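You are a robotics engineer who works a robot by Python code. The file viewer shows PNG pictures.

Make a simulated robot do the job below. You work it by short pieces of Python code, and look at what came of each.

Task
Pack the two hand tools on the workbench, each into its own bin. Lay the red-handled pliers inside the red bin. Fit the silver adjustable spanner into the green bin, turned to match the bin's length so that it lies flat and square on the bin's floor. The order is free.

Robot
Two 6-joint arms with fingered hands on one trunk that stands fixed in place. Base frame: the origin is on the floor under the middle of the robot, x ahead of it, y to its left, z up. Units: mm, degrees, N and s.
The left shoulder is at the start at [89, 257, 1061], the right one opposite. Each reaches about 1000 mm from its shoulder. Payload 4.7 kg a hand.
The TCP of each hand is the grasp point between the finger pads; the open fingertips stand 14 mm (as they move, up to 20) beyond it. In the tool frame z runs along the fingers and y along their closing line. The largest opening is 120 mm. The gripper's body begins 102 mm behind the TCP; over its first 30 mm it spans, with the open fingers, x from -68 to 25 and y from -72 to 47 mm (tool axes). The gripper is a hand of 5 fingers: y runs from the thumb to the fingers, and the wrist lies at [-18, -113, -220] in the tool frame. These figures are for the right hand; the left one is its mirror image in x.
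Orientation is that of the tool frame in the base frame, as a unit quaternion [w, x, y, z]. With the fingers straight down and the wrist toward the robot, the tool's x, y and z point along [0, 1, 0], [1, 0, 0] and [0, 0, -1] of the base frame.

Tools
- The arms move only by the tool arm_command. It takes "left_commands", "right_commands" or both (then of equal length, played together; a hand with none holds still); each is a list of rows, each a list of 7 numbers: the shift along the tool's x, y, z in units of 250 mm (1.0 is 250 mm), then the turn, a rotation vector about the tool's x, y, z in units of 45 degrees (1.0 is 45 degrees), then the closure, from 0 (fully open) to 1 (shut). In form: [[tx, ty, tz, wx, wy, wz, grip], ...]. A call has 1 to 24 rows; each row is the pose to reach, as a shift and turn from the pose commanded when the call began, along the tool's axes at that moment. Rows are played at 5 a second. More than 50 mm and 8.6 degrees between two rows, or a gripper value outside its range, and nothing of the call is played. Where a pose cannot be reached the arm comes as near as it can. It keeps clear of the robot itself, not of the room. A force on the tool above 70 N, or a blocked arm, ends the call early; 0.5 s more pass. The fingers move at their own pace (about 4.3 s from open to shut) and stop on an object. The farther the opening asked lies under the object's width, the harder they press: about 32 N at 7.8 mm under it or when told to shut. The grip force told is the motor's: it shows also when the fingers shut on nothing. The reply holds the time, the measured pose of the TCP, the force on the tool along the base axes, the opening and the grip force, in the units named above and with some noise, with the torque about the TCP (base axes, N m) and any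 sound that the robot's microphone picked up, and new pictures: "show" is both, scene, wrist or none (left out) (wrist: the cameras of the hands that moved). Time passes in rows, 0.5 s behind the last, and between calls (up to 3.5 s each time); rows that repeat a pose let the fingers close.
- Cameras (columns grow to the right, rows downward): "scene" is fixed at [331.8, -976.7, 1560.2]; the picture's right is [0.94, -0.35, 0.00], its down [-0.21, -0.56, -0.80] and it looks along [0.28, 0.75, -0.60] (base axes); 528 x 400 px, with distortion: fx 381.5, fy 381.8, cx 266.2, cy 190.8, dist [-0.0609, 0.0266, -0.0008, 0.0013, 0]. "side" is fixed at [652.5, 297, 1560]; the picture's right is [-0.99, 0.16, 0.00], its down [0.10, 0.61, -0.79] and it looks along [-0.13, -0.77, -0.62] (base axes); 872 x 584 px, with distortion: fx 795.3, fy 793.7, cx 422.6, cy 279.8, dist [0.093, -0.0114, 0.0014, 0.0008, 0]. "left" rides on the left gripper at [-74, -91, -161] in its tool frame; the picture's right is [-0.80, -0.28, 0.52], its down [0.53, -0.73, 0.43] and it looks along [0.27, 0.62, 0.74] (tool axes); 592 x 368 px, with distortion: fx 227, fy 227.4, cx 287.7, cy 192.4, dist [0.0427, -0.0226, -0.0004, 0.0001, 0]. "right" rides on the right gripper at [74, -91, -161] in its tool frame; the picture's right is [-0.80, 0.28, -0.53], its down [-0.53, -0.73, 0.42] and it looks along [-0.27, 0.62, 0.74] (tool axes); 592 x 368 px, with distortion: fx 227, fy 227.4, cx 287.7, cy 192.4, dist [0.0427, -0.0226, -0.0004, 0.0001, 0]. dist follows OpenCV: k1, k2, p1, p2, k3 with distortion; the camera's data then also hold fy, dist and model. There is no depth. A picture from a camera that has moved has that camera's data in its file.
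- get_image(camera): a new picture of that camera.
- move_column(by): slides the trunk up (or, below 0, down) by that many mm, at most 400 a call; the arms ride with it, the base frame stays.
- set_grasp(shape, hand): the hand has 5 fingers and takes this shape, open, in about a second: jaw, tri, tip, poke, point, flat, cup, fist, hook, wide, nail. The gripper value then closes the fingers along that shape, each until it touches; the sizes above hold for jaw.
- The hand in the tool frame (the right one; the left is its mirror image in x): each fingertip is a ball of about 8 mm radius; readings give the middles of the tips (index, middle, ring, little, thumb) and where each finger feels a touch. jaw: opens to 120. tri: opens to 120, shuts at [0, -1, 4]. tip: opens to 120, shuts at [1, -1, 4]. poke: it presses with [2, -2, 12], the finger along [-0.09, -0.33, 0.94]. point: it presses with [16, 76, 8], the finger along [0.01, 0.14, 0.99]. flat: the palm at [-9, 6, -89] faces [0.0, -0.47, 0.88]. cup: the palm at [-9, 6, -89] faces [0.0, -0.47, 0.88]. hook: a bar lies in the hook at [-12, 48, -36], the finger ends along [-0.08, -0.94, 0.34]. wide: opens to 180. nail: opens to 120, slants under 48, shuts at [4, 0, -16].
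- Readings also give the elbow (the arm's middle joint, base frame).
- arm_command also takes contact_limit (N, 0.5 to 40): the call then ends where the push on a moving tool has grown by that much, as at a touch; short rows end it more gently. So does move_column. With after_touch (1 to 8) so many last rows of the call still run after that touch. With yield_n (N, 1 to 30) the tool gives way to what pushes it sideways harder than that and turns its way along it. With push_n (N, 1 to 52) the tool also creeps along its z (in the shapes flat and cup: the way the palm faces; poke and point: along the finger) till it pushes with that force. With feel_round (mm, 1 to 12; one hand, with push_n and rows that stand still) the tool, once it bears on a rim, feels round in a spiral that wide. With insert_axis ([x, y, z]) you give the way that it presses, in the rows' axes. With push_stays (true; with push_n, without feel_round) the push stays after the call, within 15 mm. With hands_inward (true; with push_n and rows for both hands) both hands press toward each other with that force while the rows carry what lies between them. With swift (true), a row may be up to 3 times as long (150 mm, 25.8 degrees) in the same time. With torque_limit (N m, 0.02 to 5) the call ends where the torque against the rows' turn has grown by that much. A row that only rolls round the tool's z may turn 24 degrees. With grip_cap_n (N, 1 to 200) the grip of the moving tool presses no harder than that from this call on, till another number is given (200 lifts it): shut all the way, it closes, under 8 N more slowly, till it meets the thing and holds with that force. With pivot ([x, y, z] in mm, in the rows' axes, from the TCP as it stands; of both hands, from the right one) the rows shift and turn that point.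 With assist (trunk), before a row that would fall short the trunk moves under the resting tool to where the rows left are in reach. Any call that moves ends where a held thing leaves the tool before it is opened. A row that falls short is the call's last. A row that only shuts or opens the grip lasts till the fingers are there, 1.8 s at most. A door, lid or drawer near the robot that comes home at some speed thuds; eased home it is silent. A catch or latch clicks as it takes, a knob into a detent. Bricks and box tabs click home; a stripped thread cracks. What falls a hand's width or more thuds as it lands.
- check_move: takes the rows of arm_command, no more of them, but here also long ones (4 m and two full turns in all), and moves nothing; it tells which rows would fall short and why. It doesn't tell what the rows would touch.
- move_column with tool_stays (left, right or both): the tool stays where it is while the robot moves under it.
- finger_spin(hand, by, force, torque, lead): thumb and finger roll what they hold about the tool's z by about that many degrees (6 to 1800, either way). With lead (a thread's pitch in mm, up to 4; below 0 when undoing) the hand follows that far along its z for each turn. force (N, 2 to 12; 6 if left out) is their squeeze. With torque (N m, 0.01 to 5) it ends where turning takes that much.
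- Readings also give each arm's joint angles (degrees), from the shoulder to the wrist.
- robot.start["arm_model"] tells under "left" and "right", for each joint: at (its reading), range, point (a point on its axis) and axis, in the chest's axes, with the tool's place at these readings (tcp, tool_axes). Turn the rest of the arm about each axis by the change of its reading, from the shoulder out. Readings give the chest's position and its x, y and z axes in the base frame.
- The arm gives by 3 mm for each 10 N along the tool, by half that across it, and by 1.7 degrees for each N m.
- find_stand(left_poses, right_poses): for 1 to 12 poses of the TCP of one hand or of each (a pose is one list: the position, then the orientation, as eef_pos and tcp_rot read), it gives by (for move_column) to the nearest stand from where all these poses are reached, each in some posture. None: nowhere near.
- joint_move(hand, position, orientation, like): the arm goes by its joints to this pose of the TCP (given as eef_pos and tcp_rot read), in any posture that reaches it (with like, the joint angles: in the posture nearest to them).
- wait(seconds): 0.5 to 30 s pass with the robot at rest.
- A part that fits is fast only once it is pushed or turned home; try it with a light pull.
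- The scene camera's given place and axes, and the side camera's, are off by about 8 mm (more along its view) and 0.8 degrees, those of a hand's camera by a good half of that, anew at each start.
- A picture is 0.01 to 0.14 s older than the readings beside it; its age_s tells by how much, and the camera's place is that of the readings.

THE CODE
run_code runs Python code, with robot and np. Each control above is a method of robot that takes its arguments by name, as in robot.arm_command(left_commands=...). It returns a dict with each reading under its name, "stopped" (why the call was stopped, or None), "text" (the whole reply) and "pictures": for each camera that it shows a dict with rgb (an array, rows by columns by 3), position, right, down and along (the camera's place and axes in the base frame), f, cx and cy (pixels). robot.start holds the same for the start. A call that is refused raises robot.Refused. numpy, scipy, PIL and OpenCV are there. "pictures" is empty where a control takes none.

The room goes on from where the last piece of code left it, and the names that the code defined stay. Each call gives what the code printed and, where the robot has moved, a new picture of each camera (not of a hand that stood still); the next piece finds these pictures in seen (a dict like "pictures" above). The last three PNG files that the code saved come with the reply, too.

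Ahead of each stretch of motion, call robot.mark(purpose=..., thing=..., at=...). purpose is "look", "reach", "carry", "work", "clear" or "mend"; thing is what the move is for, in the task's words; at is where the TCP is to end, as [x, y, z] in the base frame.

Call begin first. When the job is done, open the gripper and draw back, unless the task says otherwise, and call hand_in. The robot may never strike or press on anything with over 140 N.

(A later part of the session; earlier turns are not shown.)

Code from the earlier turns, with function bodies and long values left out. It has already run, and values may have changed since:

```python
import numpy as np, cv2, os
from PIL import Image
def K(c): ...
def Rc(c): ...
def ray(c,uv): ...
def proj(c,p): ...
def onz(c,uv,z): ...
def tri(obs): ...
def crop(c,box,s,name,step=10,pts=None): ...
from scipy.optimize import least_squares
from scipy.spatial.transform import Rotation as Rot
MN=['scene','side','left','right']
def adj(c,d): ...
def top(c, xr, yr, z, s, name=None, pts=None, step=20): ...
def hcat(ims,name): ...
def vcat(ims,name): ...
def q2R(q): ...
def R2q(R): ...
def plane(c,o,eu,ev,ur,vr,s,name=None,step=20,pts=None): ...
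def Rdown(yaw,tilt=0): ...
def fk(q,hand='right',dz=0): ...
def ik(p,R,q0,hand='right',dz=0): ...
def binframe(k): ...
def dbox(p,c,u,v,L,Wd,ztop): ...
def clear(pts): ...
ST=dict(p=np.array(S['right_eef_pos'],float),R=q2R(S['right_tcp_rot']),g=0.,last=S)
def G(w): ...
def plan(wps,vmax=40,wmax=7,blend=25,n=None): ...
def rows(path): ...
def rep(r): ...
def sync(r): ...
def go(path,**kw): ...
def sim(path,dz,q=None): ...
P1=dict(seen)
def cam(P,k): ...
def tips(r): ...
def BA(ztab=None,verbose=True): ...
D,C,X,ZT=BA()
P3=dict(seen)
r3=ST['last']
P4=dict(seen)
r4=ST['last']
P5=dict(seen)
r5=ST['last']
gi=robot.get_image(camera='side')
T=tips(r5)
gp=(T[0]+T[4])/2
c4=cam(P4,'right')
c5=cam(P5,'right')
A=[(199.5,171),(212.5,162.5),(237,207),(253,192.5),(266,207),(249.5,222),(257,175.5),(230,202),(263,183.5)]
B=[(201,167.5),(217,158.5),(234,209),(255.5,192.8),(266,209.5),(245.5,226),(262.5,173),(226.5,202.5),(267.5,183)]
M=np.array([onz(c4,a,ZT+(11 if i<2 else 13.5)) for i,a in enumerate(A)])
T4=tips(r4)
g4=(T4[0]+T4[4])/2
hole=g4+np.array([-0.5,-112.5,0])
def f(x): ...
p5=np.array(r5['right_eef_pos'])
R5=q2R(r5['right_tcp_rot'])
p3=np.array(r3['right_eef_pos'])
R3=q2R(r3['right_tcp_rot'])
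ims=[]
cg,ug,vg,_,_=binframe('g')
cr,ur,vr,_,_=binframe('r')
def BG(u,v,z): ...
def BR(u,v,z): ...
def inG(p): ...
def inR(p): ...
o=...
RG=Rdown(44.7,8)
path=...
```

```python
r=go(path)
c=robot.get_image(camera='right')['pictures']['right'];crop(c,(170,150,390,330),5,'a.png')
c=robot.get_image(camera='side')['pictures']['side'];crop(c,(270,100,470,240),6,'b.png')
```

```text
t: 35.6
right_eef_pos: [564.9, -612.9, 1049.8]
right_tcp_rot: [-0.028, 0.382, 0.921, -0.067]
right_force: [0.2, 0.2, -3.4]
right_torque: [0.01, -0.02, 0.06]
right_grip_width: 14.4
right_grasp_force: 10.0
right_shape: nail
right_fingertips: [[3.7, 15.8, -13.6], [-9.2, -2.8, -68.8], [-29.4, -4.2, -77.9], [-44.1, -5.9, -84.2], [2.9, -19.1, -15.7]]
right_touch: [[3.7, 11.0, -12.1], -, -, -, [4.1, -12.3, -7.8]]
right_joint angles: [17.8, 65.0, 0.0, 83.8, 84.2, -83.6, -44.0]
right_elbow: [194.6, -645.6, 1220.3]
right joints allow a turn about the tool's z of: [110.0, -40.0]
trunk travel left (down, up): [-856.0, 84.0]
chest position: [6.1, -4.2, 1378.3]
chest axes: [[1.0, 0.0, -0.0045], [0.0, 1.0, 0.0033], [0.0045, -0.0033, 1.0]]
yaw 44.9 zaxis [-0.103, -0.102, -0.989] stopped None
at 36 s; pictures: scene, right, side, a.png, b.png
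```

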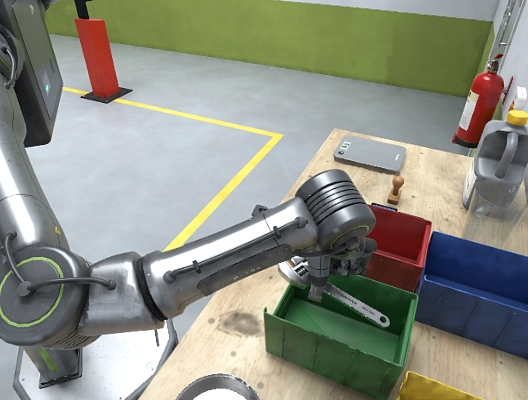

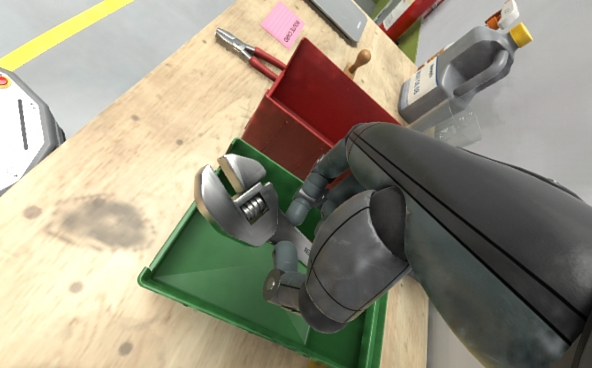

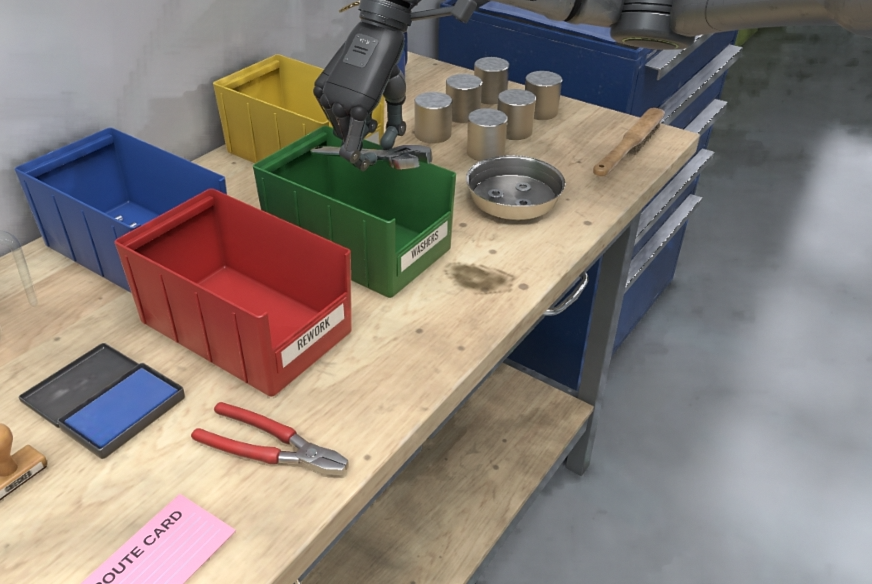

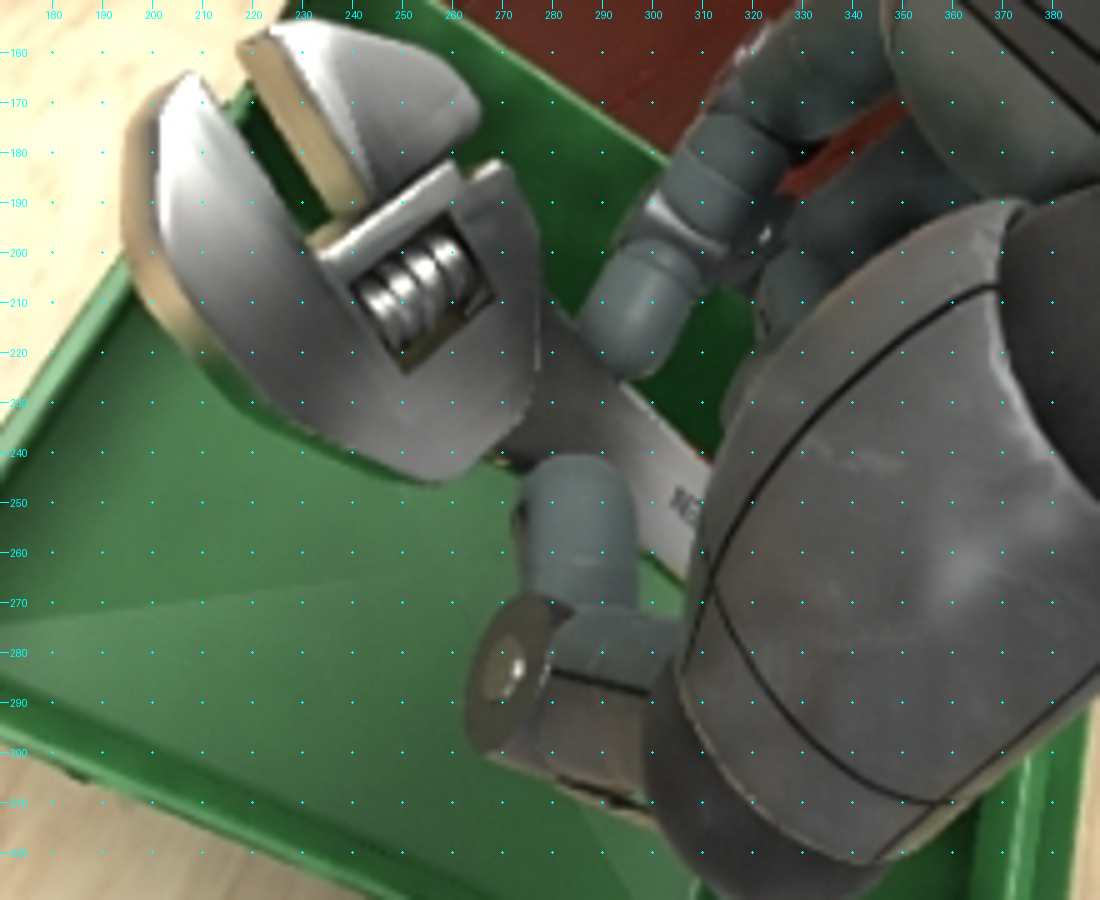

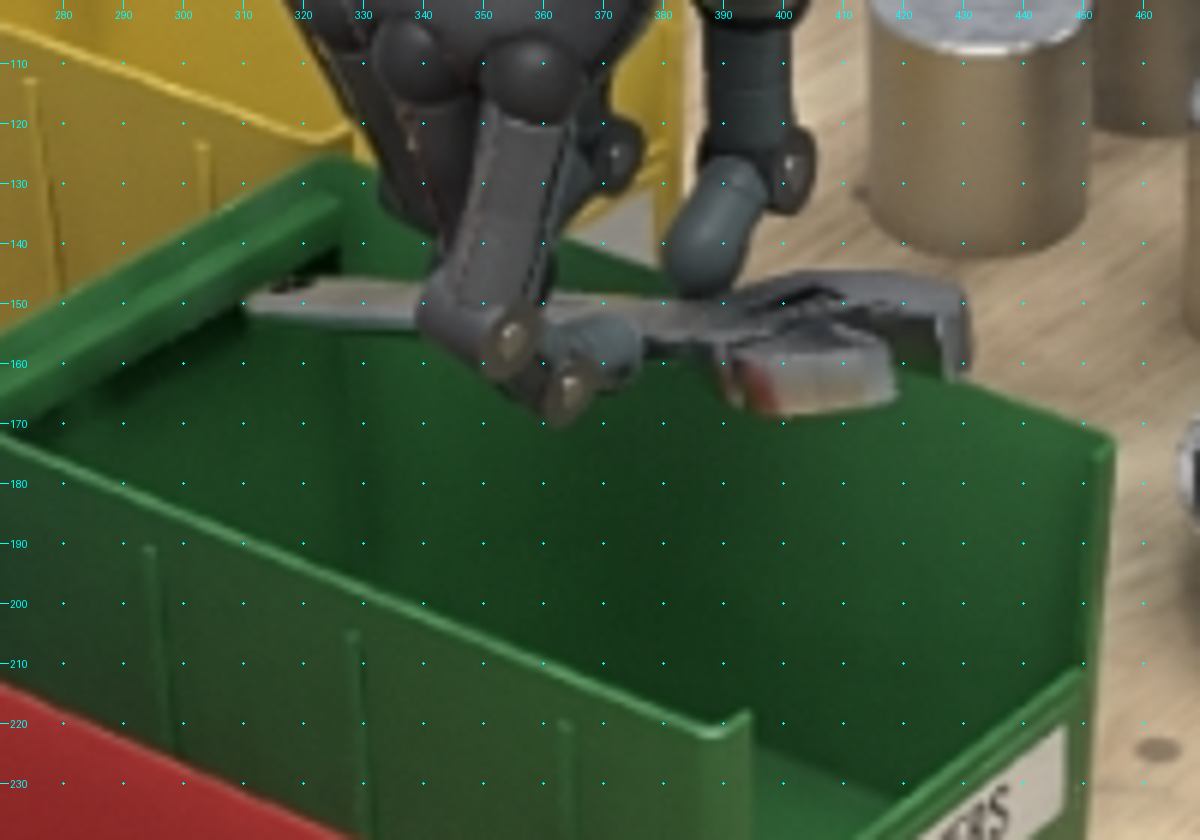

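```python
P6=dict(seen);r6=ST['last'];c6=cam(P6,'right')
T=tips(r6);gp=(T[0]+T[4])/2
B=[(207.5,163.5),(223,155.5),(239,206.5),(259.5,191),(269,208),(250.5,224.5),(265.5,171.5),(233,200),(269.5,181.3)]
hs=(384,319.7)
h,e=tri([(C['side'],(318,146.5)),(C['scene'],hs)]);print('hole',inG(h),e,'grip',inG(gp),'tcp',inG(r6['right_eef_pos']))
def f(x):
    R=Rot.from_euler('yxz',x[3:],degrees=True);hh=R.apply(hole-g4)+gp+x[:3]
    return np.r_[(proj(c6,R.apply(M-g4)+gp+x[:3])-B).ravel(),proj(C['scene'],hh)[0]-hs,proj(C['side'],hh)[0]-(318,146.5)]
o=least_squares(f,[0,0,0,0,0,45]);print(o.x,o.fun)
Rm=Rot.from_euler('yxz',o.x[3:],degrees=True)
for n,p in dict(tip=M[0],tiplow=M[0]-[0,0,9],tip2=M[1],hole=hole,tail=hole+[0,-11,-6],mid=np.r_[g4[:2],906]).items(): print(n,inG(Rm.apply(p-g4)+gp+o.x[:3]))
crop(P6['scene'],(260,230,430,380),7,'a.png',pts=[hs])
rim=[BG(u,v,1023.5) for u in np.linspace(-115,115,9) for v in (-73.5,73.5)]
crop(c6,(0,100,440,368),3,'b.png',step=20,pts=proj(c6,np.array(rim+[X[k] for k in ['kA','kC','kD','kE']])))
```

```text
hole [  71.4   -9.  1030.8] [array([-0.4, -0.2]), array([-0.3,  0.1])] grip [ -40.3   -4.4 1064.5] tcp [ -37.1   -4.9 1049.8]
[-0.5 -1.5 -5.8 -5.9 12.6 44.4] [ 0.5 -0.1 -0.3 -1.4  1.1  0.2 -1.2  0.7 -0.8 -0.1 -0.9 -1.5  0.1  1.3  1.   1.   0.5  0.8 -1.1 -1.4 -0.2 -0.3]
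tip [-118.     1.8 1078.3]
tiplow [-119.9    2.7 1069.6]
tip2 [-113.9   13.4 1078.7]
hole [  69.7   -7.6 1032.1]
tail [  79.1   -7.1 1023.9]
mid [ -40.3   -5.4 1055.7]
at 36 s; pictures: a.png, b.png
```

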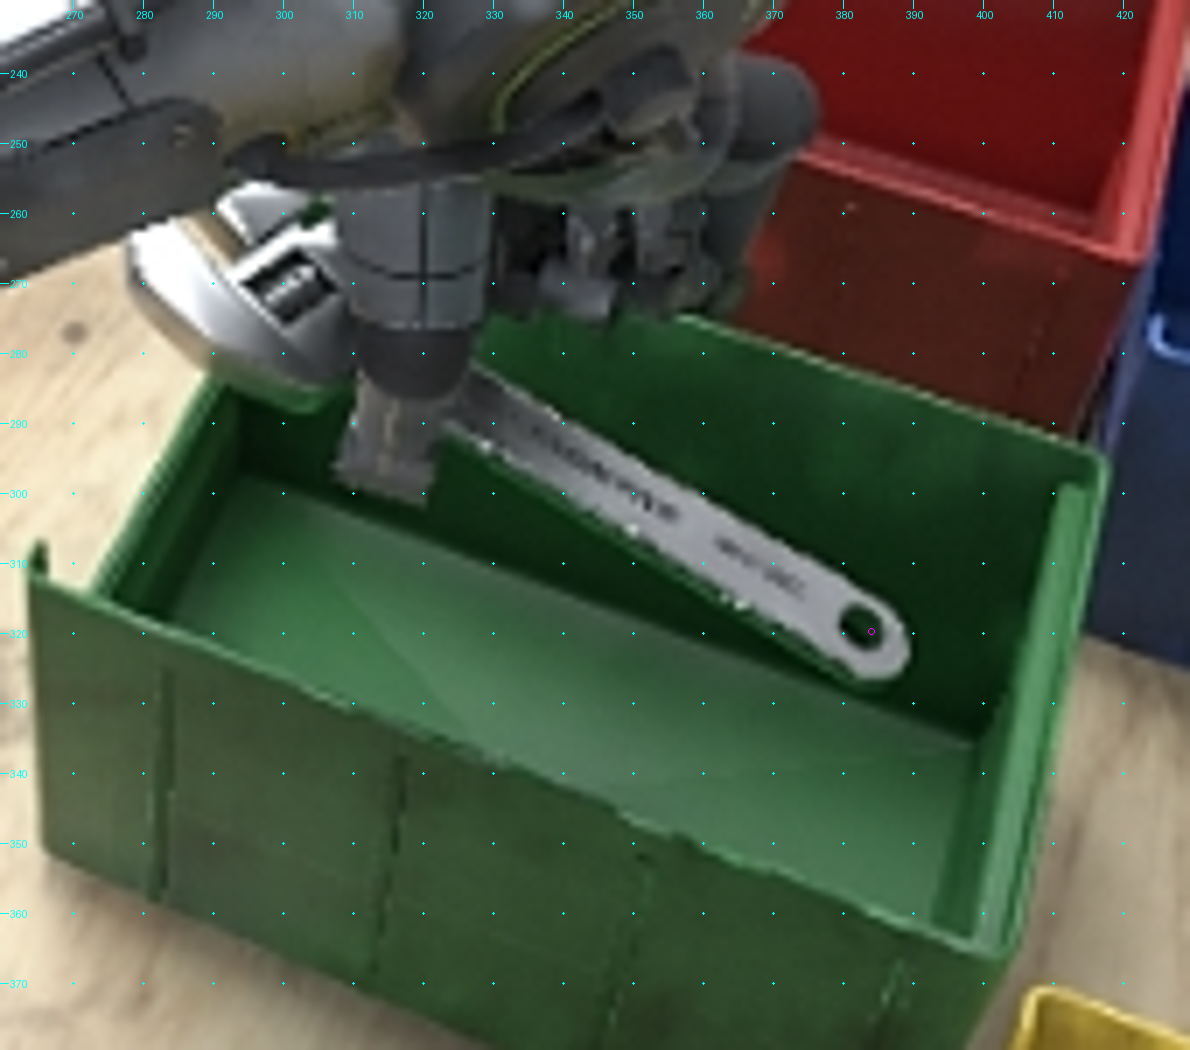

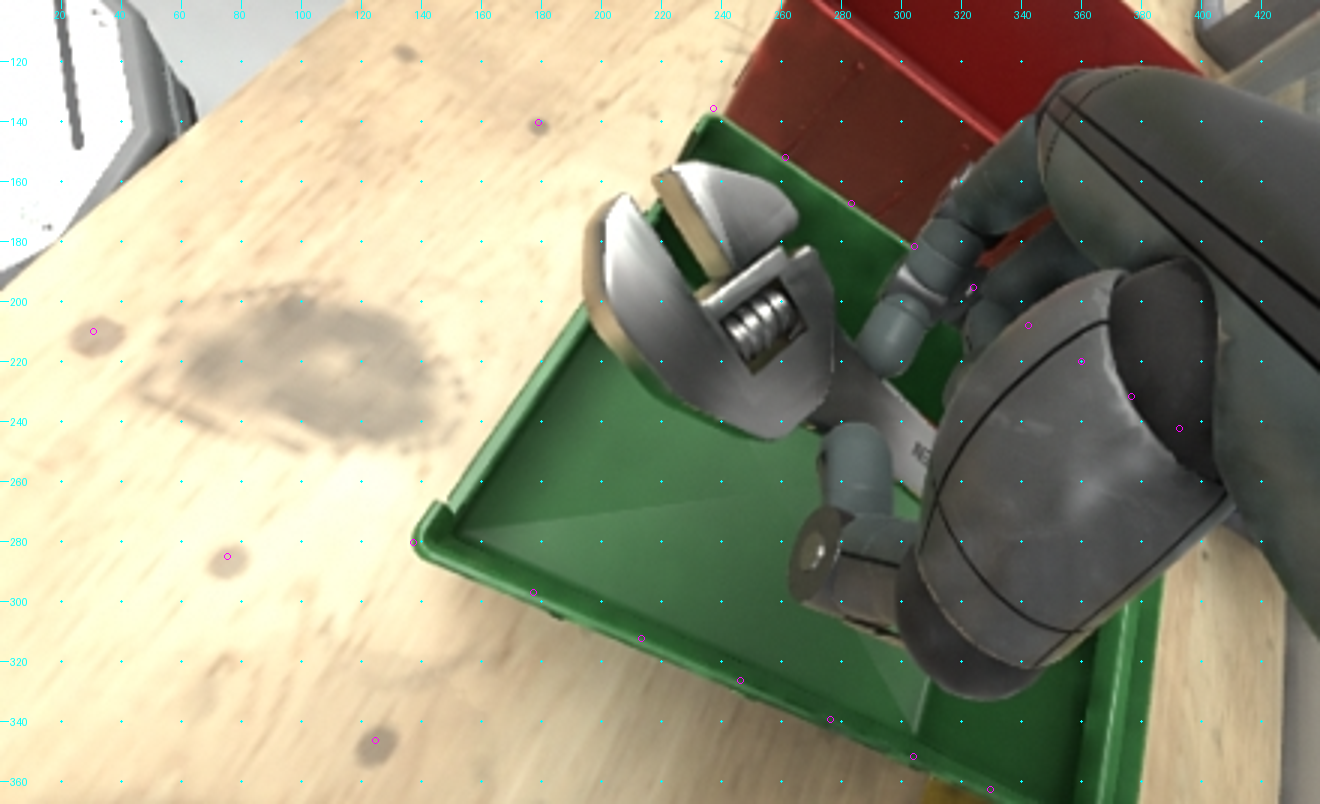

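```python
sync(ST['last'])
RG=Rdown(46.0,8)
robot.mark(purpose='carry',thing='silver adjustable spanner',at=BG(-17.5,-6,899).tolist())
path=plan([(BG(-30,-6,1020),RG,1),(BG(-17.5,-6,985),RG,1),(BG(-17.5,-6,935),RG,1)],n=10,blend=8)
r=go(path);print(inG(r['right_eef_pos']))
if not r['stopped'] and np.linalg.norm(np.array(r['right_force'])-[0,0,-2.5])<3:
    sync(r)
    r=go(plan([(BG(-17.5,-6,897),RG,1)],n=9),contact_limit=5);print(inG(r['right_eef_pos']))
c=robot.get_image(camera='right')['pictures']['right'];crop(c,(130,110,390,340),4,'a.png',step=20)
```

```text
t: 38.2
right_eef_pos: [575.5, -626.8, 934.6]
right_tcp_rot: [-0.028, 0.375, 0.924, -0.063]
right_force: [0.7, -1.3, -2.6]
right_torque: [0.04, -0.04, 0.03]
right_grip_width: 15.1
right_grasp_force: 9.9
right_shape: nail
right_fingertips: [[3.7, 15.8, -13.6], [-9.2, -2.8, -68.8], [-29.4, -4.2, -77.9], [-44.1, -5.9, -84.2], [2.9, -19.1, -15.7]]
right_touch: [[2.8, 10.0, -11.8], -, -, -, [3.8, -12.7, -8.1]]
right_joint angles: [18.0, 55.1, 0.0, 70.4, 77.0, -79.5, -57.6]
right_elbow: [212.2, -609.7, 1162.8]
right joints allow a turn about the tool's z of: [140.0, -70.0]
trunk travel left (down, up): [-856.0, 84.0]
chest position: [6.1, -4.0, 1378.3]
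chest axes: [[1.0, 0.0, -0.0045], [0.0, 1.0, 0.0032], [0.0045, -0.0032, 1.0]]
yaw 45.8 zaxis [-0.099, -0.096, -0.99] stopped None
[-19.7  -7.3 934.6]
t: 39.9
right_eef_pos: [578.9, -626.3, 908.9]
right_tcp_rot: [-0.025, 0.372, 0.926, -0.062]
right_force: [0.9, -0.5, -0.1]
right_torque: [-0.02, -0.01, -0.01]
right_grip_width: 1.9
right_grasp_force: 0.0
right_shape: nail
right_fingertips: [[4.5, 8.7, -13.8], [-10.0, -3.7, -57.3], [-30.4, -9.1, -67.2], [-42.9, -10.2, -74.0], [3.6, -12.4, -17.1]]
right_joint angles: [18.2, 53.0, 0.0, 67.2, 75.7, -78.0, -61.0]
right_elbow: [216.5, -596.3, 1148.3]
right joints allow a turn about the tool's z of: [150.0, -60.0]
trunk travel left (down, up): [-856.0, 84.0]
chest position: [6.0, -3.8, 1378.3]
chest axes: [[1.0, 0.0, -0.0044], [0.0, 1.0, 0.0031], [0.0044, -0.0031, 1.0]]
stopped in row 6 (right hand): the held thing left the tool; the commanded pose is now the measured one
yaw 46.2 zaxis [-0.092, -0.096, -0.991] stopped stopped in row 6 (right hand): the held thing left the tool; the commanded pose is now the measured one
[-17.7  -4.5 908.9]
at 40 s; pictures: scene, right, side, a.png
```

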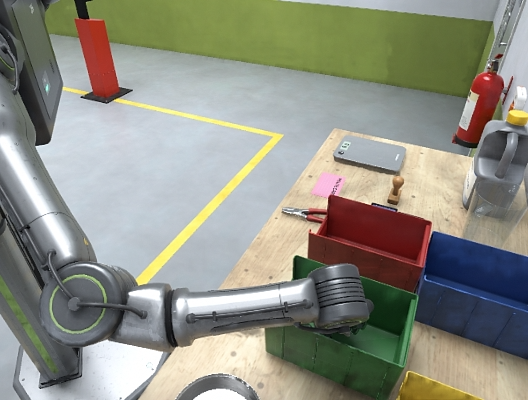

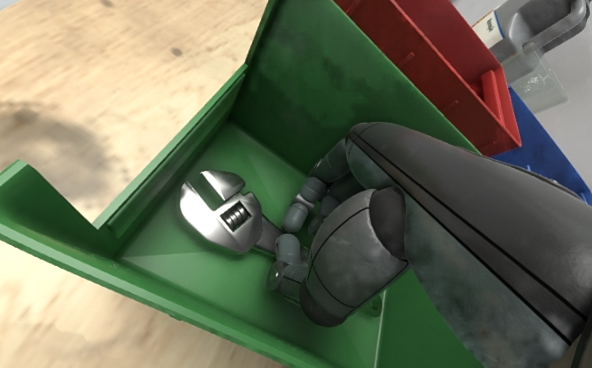

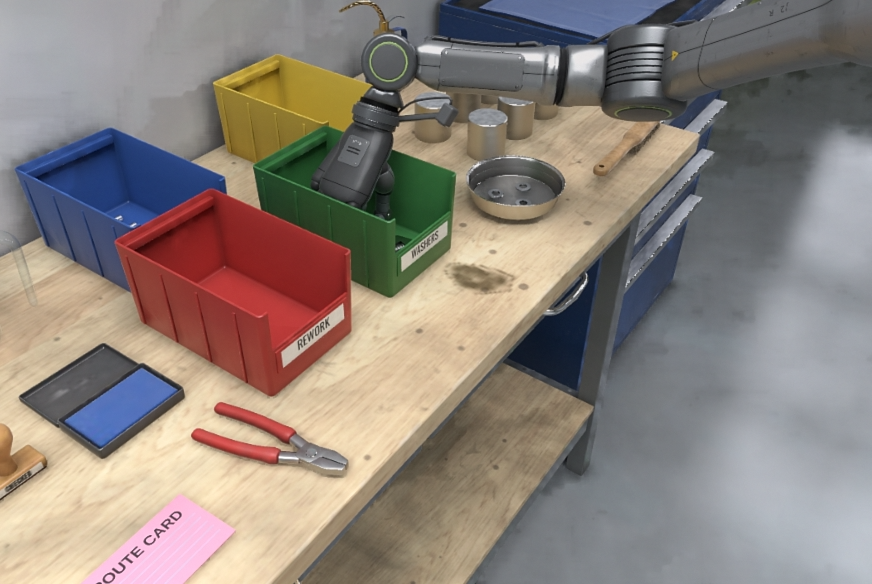

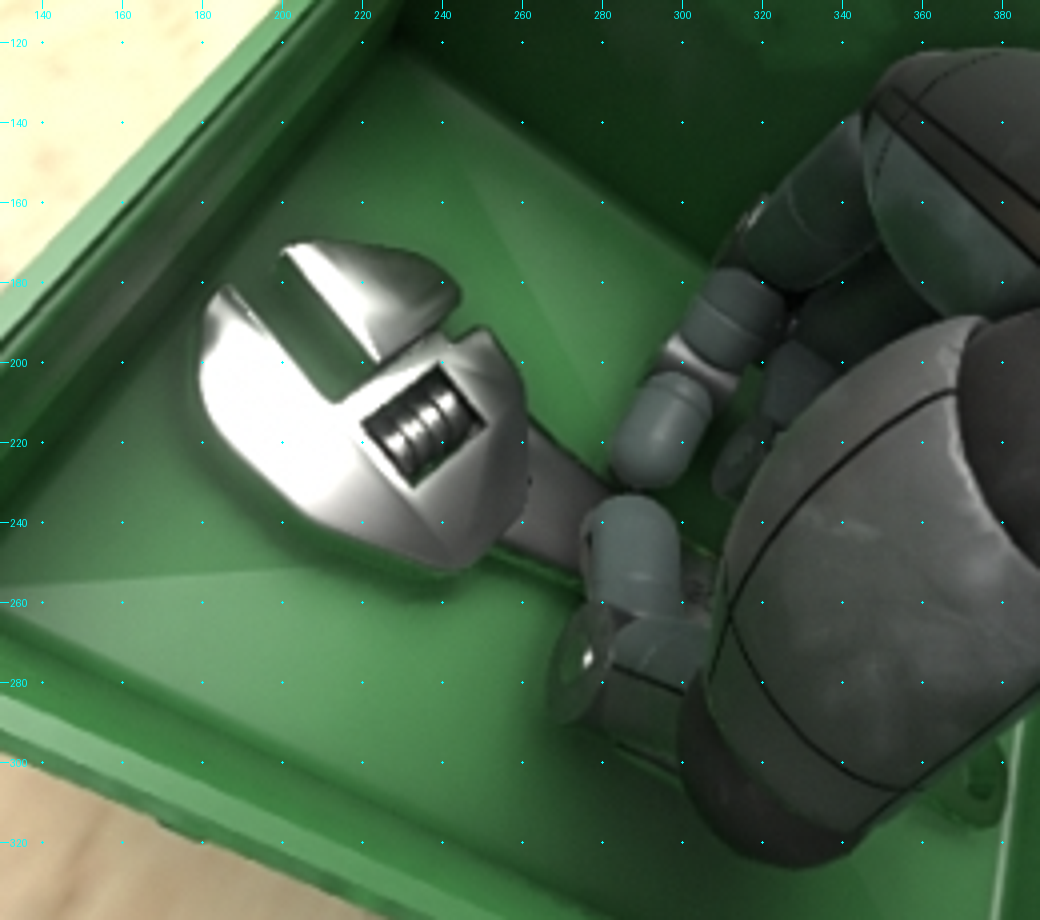

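```python
P7=dict(seen);r7=ST['last'];c7=cam(P7,'right')
b=dict(c7);b['rgb']=(255*(c7['rgb']/255.)**0.6).astype(np.uint8)
plane(b,np.r_[cg,912],np.r_[ug,0],-np.r_[vg,0],(-130,130),(-90,90),4,'a.png',step=10)
print('hole',inG(onz(c7,(375,305),909.5)))
for uv in [(261,213),(254,243.5)]: print('neck',inG(onz(c7,uv,912)))
Bq=[(186,180.5),(200,171),(219.5,216),(239,200),(251,216),(233,231.5),(245,183),(213,210.5),(251,191.5)]
N=np.array([onz(c7,a,902+(11 if i<2 else 13.5)) for i,a in enumerate(Bq)])
a_=M[:,:2]-M[:,:2].mean(0);b_=N[:,:2]-N[:,:2].mean(0)
print('turn',np.degrees(np.arctan2((a_[:,0]*b_[:,1]-a_[:,1]*b_[:,0]).sum(),(a_*b_).sum())),'scale',np.linalg.norm(b_)/np.linalg.norm(a_),inG(N[0]))
ap=np.radians(-31.4);up=np.array([np.cos(ap),np.sin(ap),0]);vp=np.array([-up[1],up[0],0]);op=np.r_[X['pivot'][:2],ZT+7]
vcat([plane(C[k],op,up,-vp,(-55,145),(-40,40),5,step=10) for k in ['side','left','r1']],'b.png')
```

```text
hole [ 95.7 -14.8 909.5]
neck [-43.5   0.8 912. ]
neck [-37.5 -23.6 912. ]
turn 46.51787746502043 scale 1.0144474198807356 [-103.3   -9.3  913. ]
at 40 s; pictures: a.png, b.png
```

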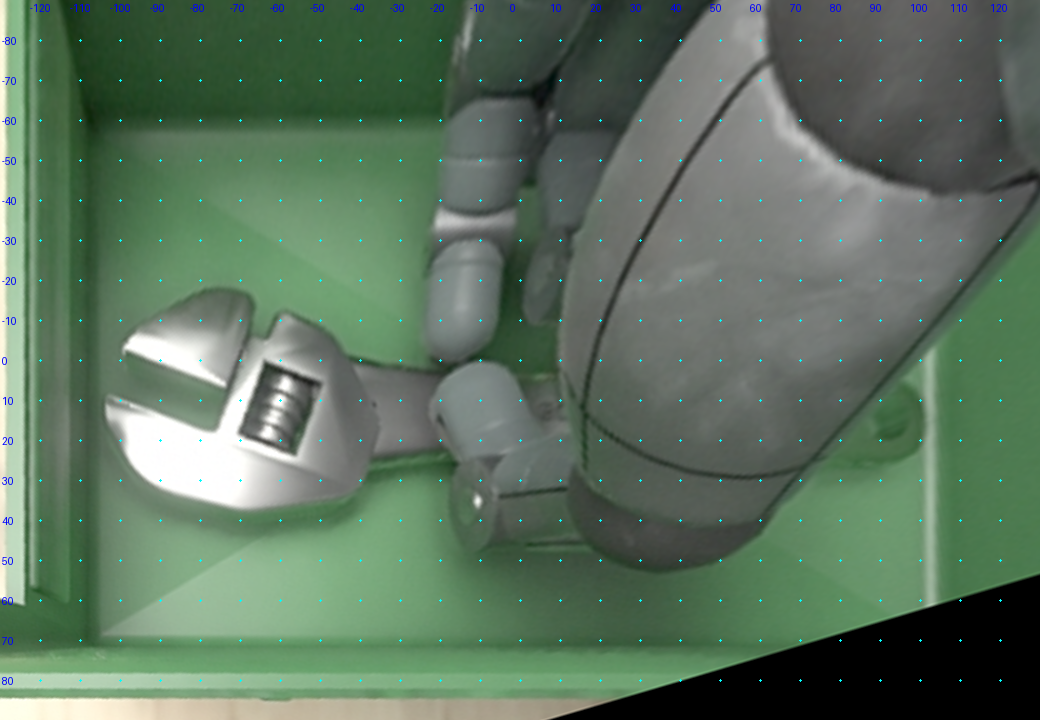

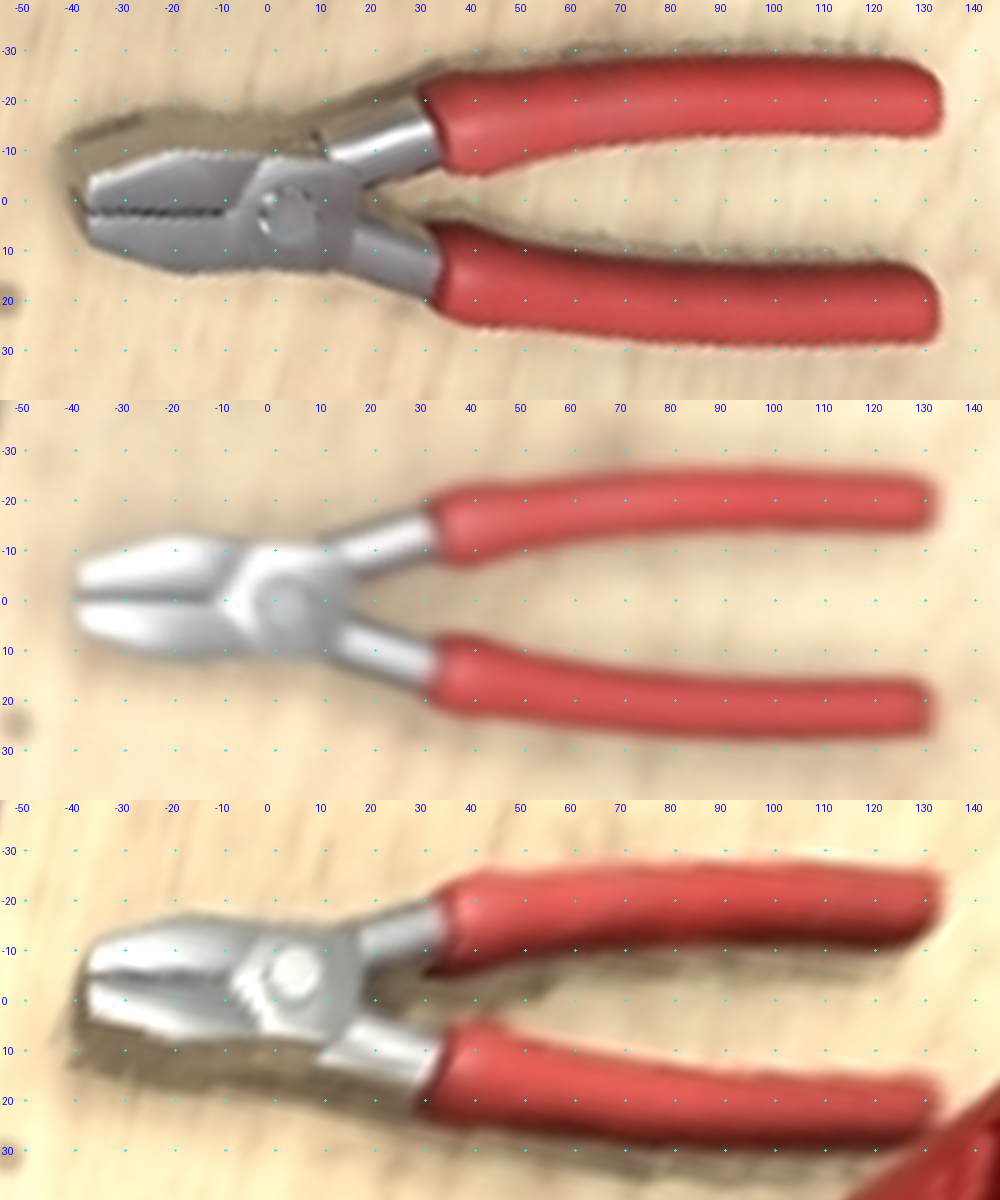

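```python
sync(ST['last']);ST['g']=1
top1=BG(-22,0,1062)
robot.mark(purpose='clear',thing='silver adjustable spanner',at=top1.tolist())
r=go(plan([(BG(-17.7,-5,1020),RG,G(12)),(top1,Rdown(47,5),G(16))],n=8,blend=10))
assert not r['stopped']
GP=op+49*up;GP[2]=914;RP=Rdown(58.6,-1.5)
robot.mark(purpose='reach',thing='red-handled pliers',at=GP.tolist())
r=robot.set_grasp(shape='tri',hand='right');sync(r);ST['g']=0
hov=GP+8*vp-8*up
path=plan([(np.r_[hov[:2],1072],Rdown(58.6),G(62)),(GP+[0,0,60]+3*vp-3*up,RP,G(62)),(GP+[0,0,20],RP,G(62))],n=20,blend=20)
for p,R,g in path: print(p,inR(p),inR(p+R@[0,-55,14]),round(g,2))
cm=robot.check_move(right_commands=rows(path))['text'];print(cm)
assert 'every row' in cm
r=go(path);print(GP,tips(r))
c=robot.get_image(camera='side')['pictures']['side'];crop(c,(150,250,400,500),4,'a.png',step=20)
```

```text
t: 42.0
right_eef_pos: [578.9, -620.4, 1063.2]
right_tcp_rot: [-0.018, 0.367, 0.929, -0.043]
right_force: [-0.2, -0.1, 0.2]
right_torque: [0.0, 0.01, -0.02]
right_grip_width: 14.8
right_grasp_force: 0.1
right_shape: nail
right_fingertips: [[3.7, 15.8, -15.2], [-10.1, -5.3, -55.2], [-30.1, -8.5, -65.7], [-42.9, -10.2, -74.0], [2.4, -17.6, -17.3]]
right_joint angles: [20.2, 65.2, 0.0, 79.3, 87.3, -83.6, -49.0]
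right_elbow: [206.6, -646.0, 1227.6]
right joints allow a turn about the tool's z of: [110.0, -40.0]
trunk travel left (down, up): [-856.0, 84.0]
chest position: [5.7, -3.8, 1378.3]
chest axes: [[1.0, 0.0, -0.0042], [0.0, 1.0, 0.0031], [0.0042, -0.0031, 1.0]]
yaw 46.9 zaxis [-0.065, -0.067, -0.996] stopped None
[ 581.6 -613.  1063.8] [ -24.9 -213.6 1063.8] [ -23.  -269.6 1054.8] 0.01
[ 587.7 -597.6 1064.1] [ -31.5 -198.4 1064.1] [ -29.1 -254.4 1055. ] 0.03
[ 596.5 -575.2 1064.7] [ -41.  -176.3 1064.7] [ -38.  -232.2 1055.2] 0.06
[ 607.4 -547.2 1065.3] [ -53.  -148.7 1065.3] [ -49.  -204.5 1055.4] 0.1
[ 618.4 -519.2 1066. ] [ -64.9 -121.1 1066. ] [ -60.1 -176.7 1055.7] 0.14
[ 629.4 -491.2 1066.7] [ -76.9  -93.5 1066.7] [ -71.1 -149.  1055.9] 0.18
[ 640.4 -463.2 1067.3] [ -88.9  -65.9 1067.3] [ -82.2 -121.2 1056.2] 0.21
[ 651.4 -435.2 1068. ] [-100.8  -38.3 1068. ] [ -93.3  -93.4 1056.5] 0.25
[ 662.3 -407.2 1068.7] [-112.8  -10.7 1068.7] [-104.3  -65.5 1056.7] 0.29
[ 673.3 -379.2 1069.3] [-124.7   16.9 1069.3] [-115.4  -37.7 1057. ] 0.33
[ 684.3 -351.2 1070. ] [-136.7   44.5 1070. ] [-126.5   -9.9 1057.2] 0.37
[ 695.3 -323.2 1070.7] [-148.6   72.1 1070.7] [-137.6   18.  1057.5] 0.41
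[ 706.  -295.7 1070.8] [-160.3   99.2 1070.8] [-148.4   45.4 1057.2] 0.44
[ 714.4 -275.1 1063.9] [-168.9  119.7 1063.9] [-156.3   66.1 1049.9] 0.47
[ 717.5 -269.9 1041.4] [-170.4  125.6 1041.4] [-157.7   72.2 1026.9] 0.48
[ 718.2 -271.4 1011.9] [-168.8  125.  1011.9] [-156.1   71.7  997. ] 0.48
[ 718.8 -273.7  981.9] [-166.8  123.7  981.9] [-154.1   70.6  966.7] 0.48
[ 719.3 -275.8  957.9] [-164.9  122.6  957.9] [-152.3   69.5  942.5] 0.48
[ 719.7 -277.5  941.5] [-163.5  121.7  941.5] [-150.8   68.6  926.1] 0.48
[ 719.8 -278.2  934. ] [-162.8  121.3  934. ] [-150.2   68.2  918.6] 0.48
every row is in reach
right fingertips at the last pose, as now bent (base frame): [[746.0, -214.0, 932.0], [764.0, -226.0, 931.0], [740.0, -302.0, 1000.0], [750.0, -311.0, 1008.0], [684.0, -337.0, 930.0]]
t: 47.6
right_eef_pos: [720.8, -279.1, 934.7]
right_tcp_rot: [0.005, 0.27, 0.963, 0.012]
right_force: [-0.2, -0.4, 0.4]
right_torque: [0.0, 0.02, 0.01]
right_grip_width: 61.8
right_grasp_force: 0.0
right_shape: tri
right_fingertips: [[10.3, 38.9, 4.4], [-10.4, 39.3, 5.6], [-29.6, -8.5, -66.8], [-42.9, -9.7, -73.3], [0.1, -41.1, 3.4]]
right_joint angles: [34.3, 22.4, 0.0, 75.4, 53.0, -84.6, -50.2]
right_elbow: [350.3, -401.4, 1076.6]
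right joints allow a turn about the tool's z of: [150.0, -70.0]
trunk travel left (down, up): [-856.0, 84.0]
chest position: [6.9, -2.6, 1378.8]
chest axes: [[1.0, 0.0, -0.005], [0.0, 1.0, 0.0017], [0.005, -0.0017, 1.0]]
yaw 58.7 zaxis [0.016, 0.02, -1.0] stopped None
[ 719.8 -278.2  914. ] [[ 732.3 -240.4  931.3]
 [ 750.2 -250.8  930.1]
 [ 740.6 -303.1 1001.4]
 [ 751.2 -311.2 1007.9]
 [ 699.4 -314.1  930.2]]
at 48 s; pictures: scene, right, side, a.png
```

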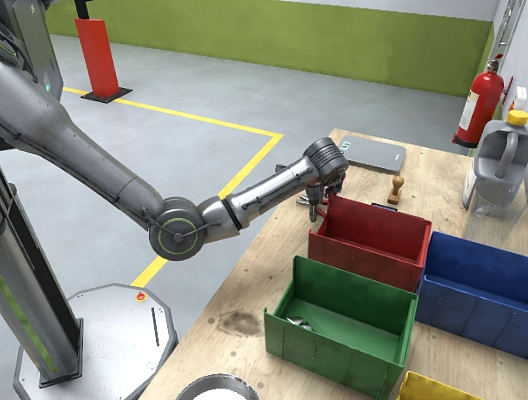

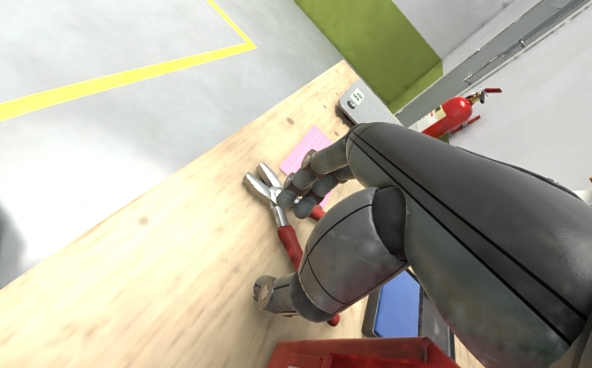

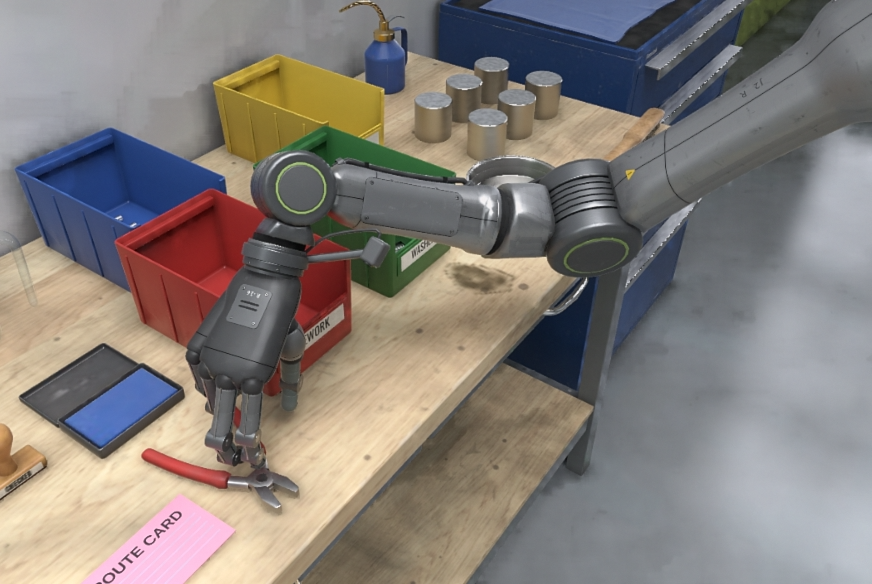

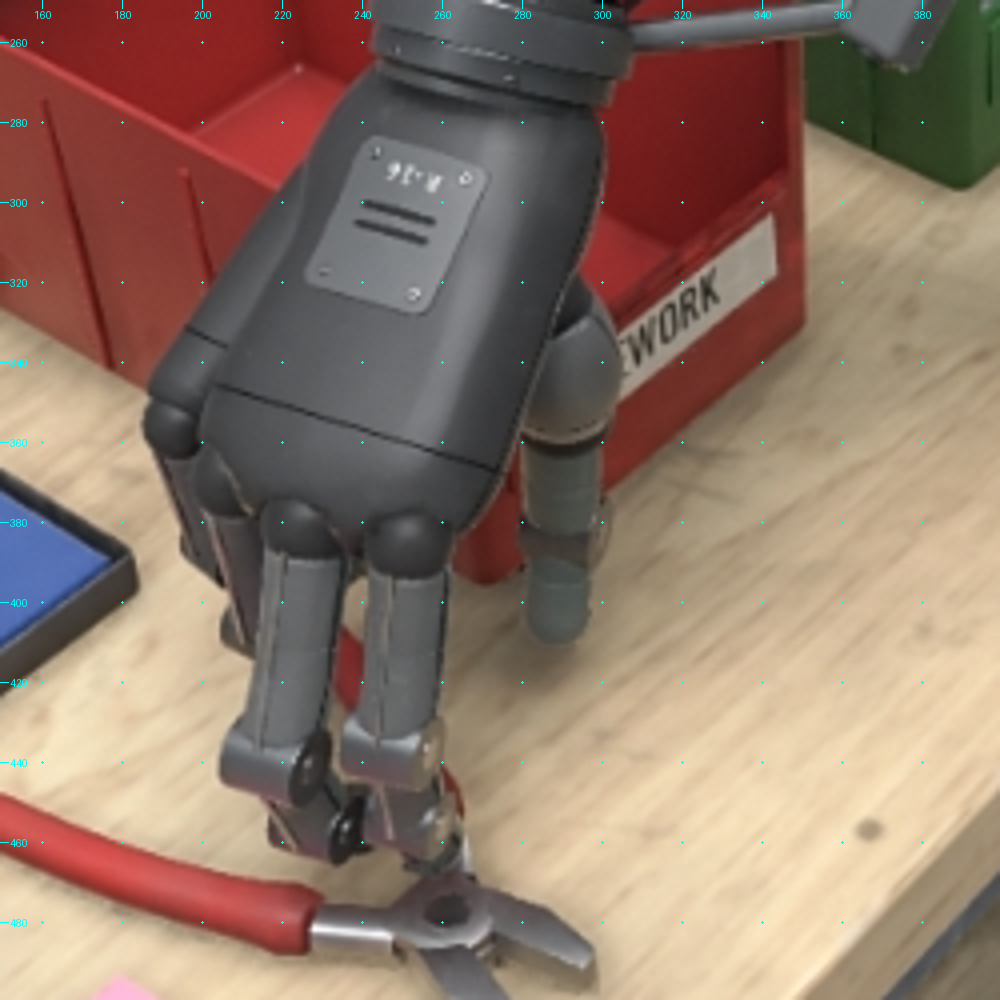

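```python
P8=dict(seen);r8=ST['last']
P8['left']=robot.get_image(camera='left')['pictures']['left']
P8['side']=robot.get_image(camera='side')['pictures']['side']
ims=[top(cam(P8,k),(660,900),(-380,-160),ZT+7,3,step=20,pts=tips(r8)[[0,1,4]]) for k in ['side','right','left','scene']]
hcat(ims[:2],'a.png');hcat(ims[2:],'b.png')
crop(P8['right'],(220,140,400,350),5,'c.png')
```

```text
at 48 s; pictures: a.png, b.png, c.png
```

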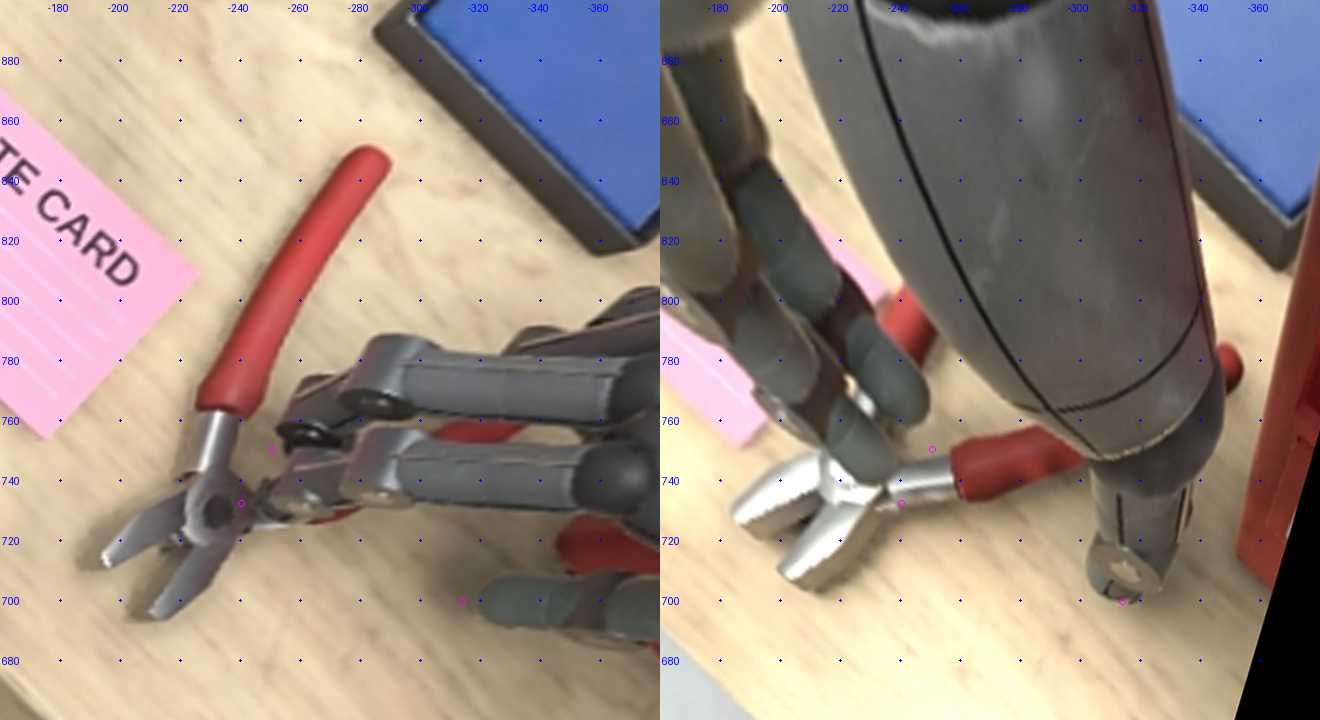

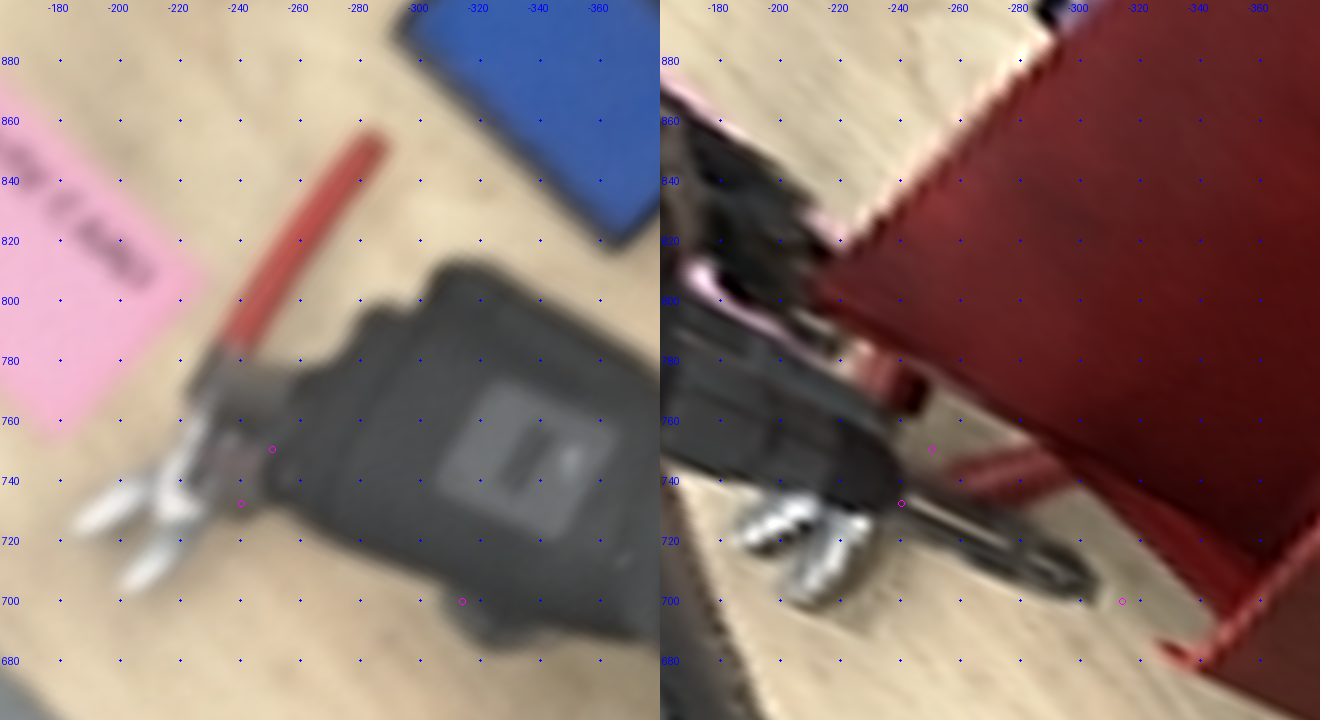

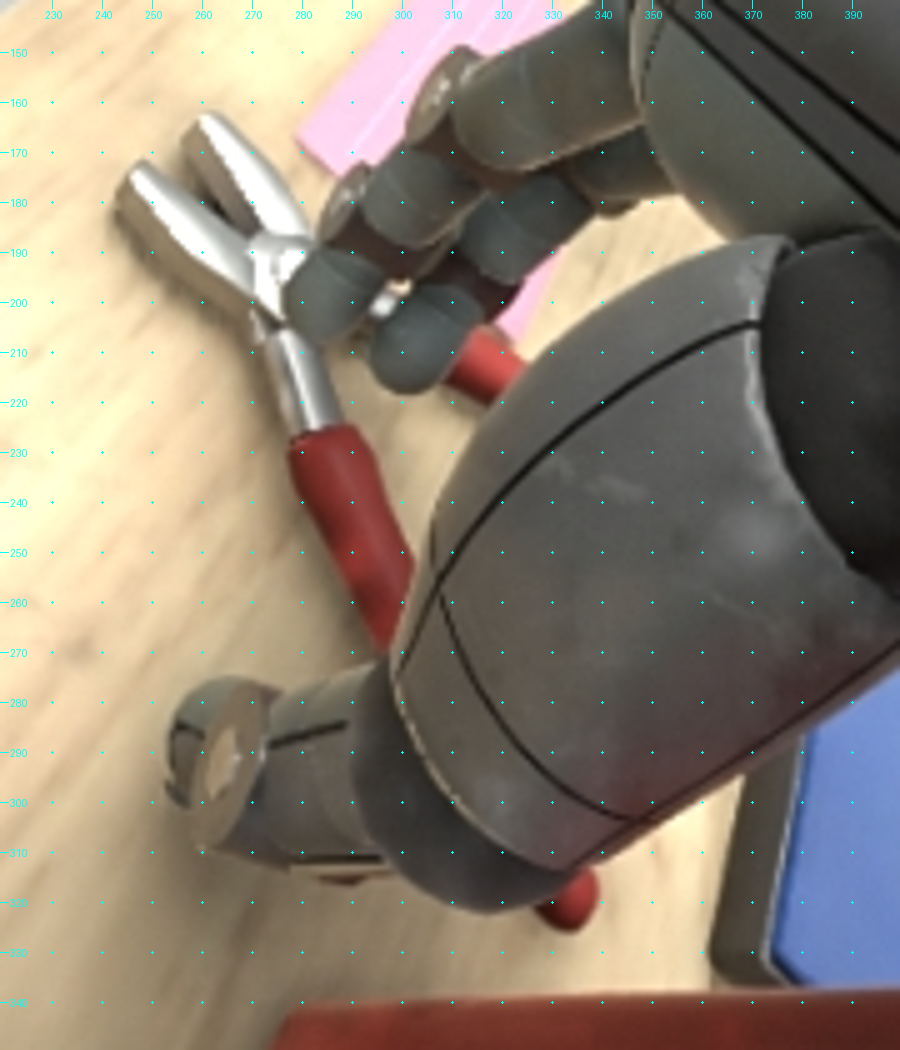

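```python
P9={k:robot.get_image(camera=k)['pictures'][k] for k in MN}
print({k:np.abs(P9[k]['rgb'].astype(float)-P8[k]['rgb']).mean() for k in MN})
crop(P9['side'],(130,400,320,530),6,'a.png')
crop(P9['scene'],(280,175,340,235),12,'b.png',step=5)
crop(P9['left'],(400,210,520,310),9,'c.png',pts=proj(cam(P9,'left'),np.array([X[k] for k in ['c1','c2','kB']])))
c9=cam(P9,'right');print({k:proj(c9,X[k])[0] for k in ['c1','c2','c4','kB','kF']})
print(tri([(C['side'],(297,488)),(c9,(247.5,172.5))]),tri([(C['side'],(280,506)),(c9,(261,162.5))]))
```

```text
{'scene': np.float64(0.8047900883838384), 'side': np.float64(0.7984086339072515), 'left': np.float64(5.759781690658049), 'right': np.float64(6.348376909518214)}
{'c1': array([322.3, 207. ]), 'c2': array([277.2, 165.2]), 'c4': array([313. , 123.4]), 'kB': array([141.7, 217.4]), 'kF': array([289.3, 119. ])}
(array([ 698.2, -207.2,  917.9]), [array([-4.7, -1.5]), array([-5.1, -1.2])]) (array([ 715.7, -191.1,  915.8]), [array([-5.5, -2.1]), array([-5.4, -1.3])])
at 48 s; pictures: a.png, b.png, c.png
```

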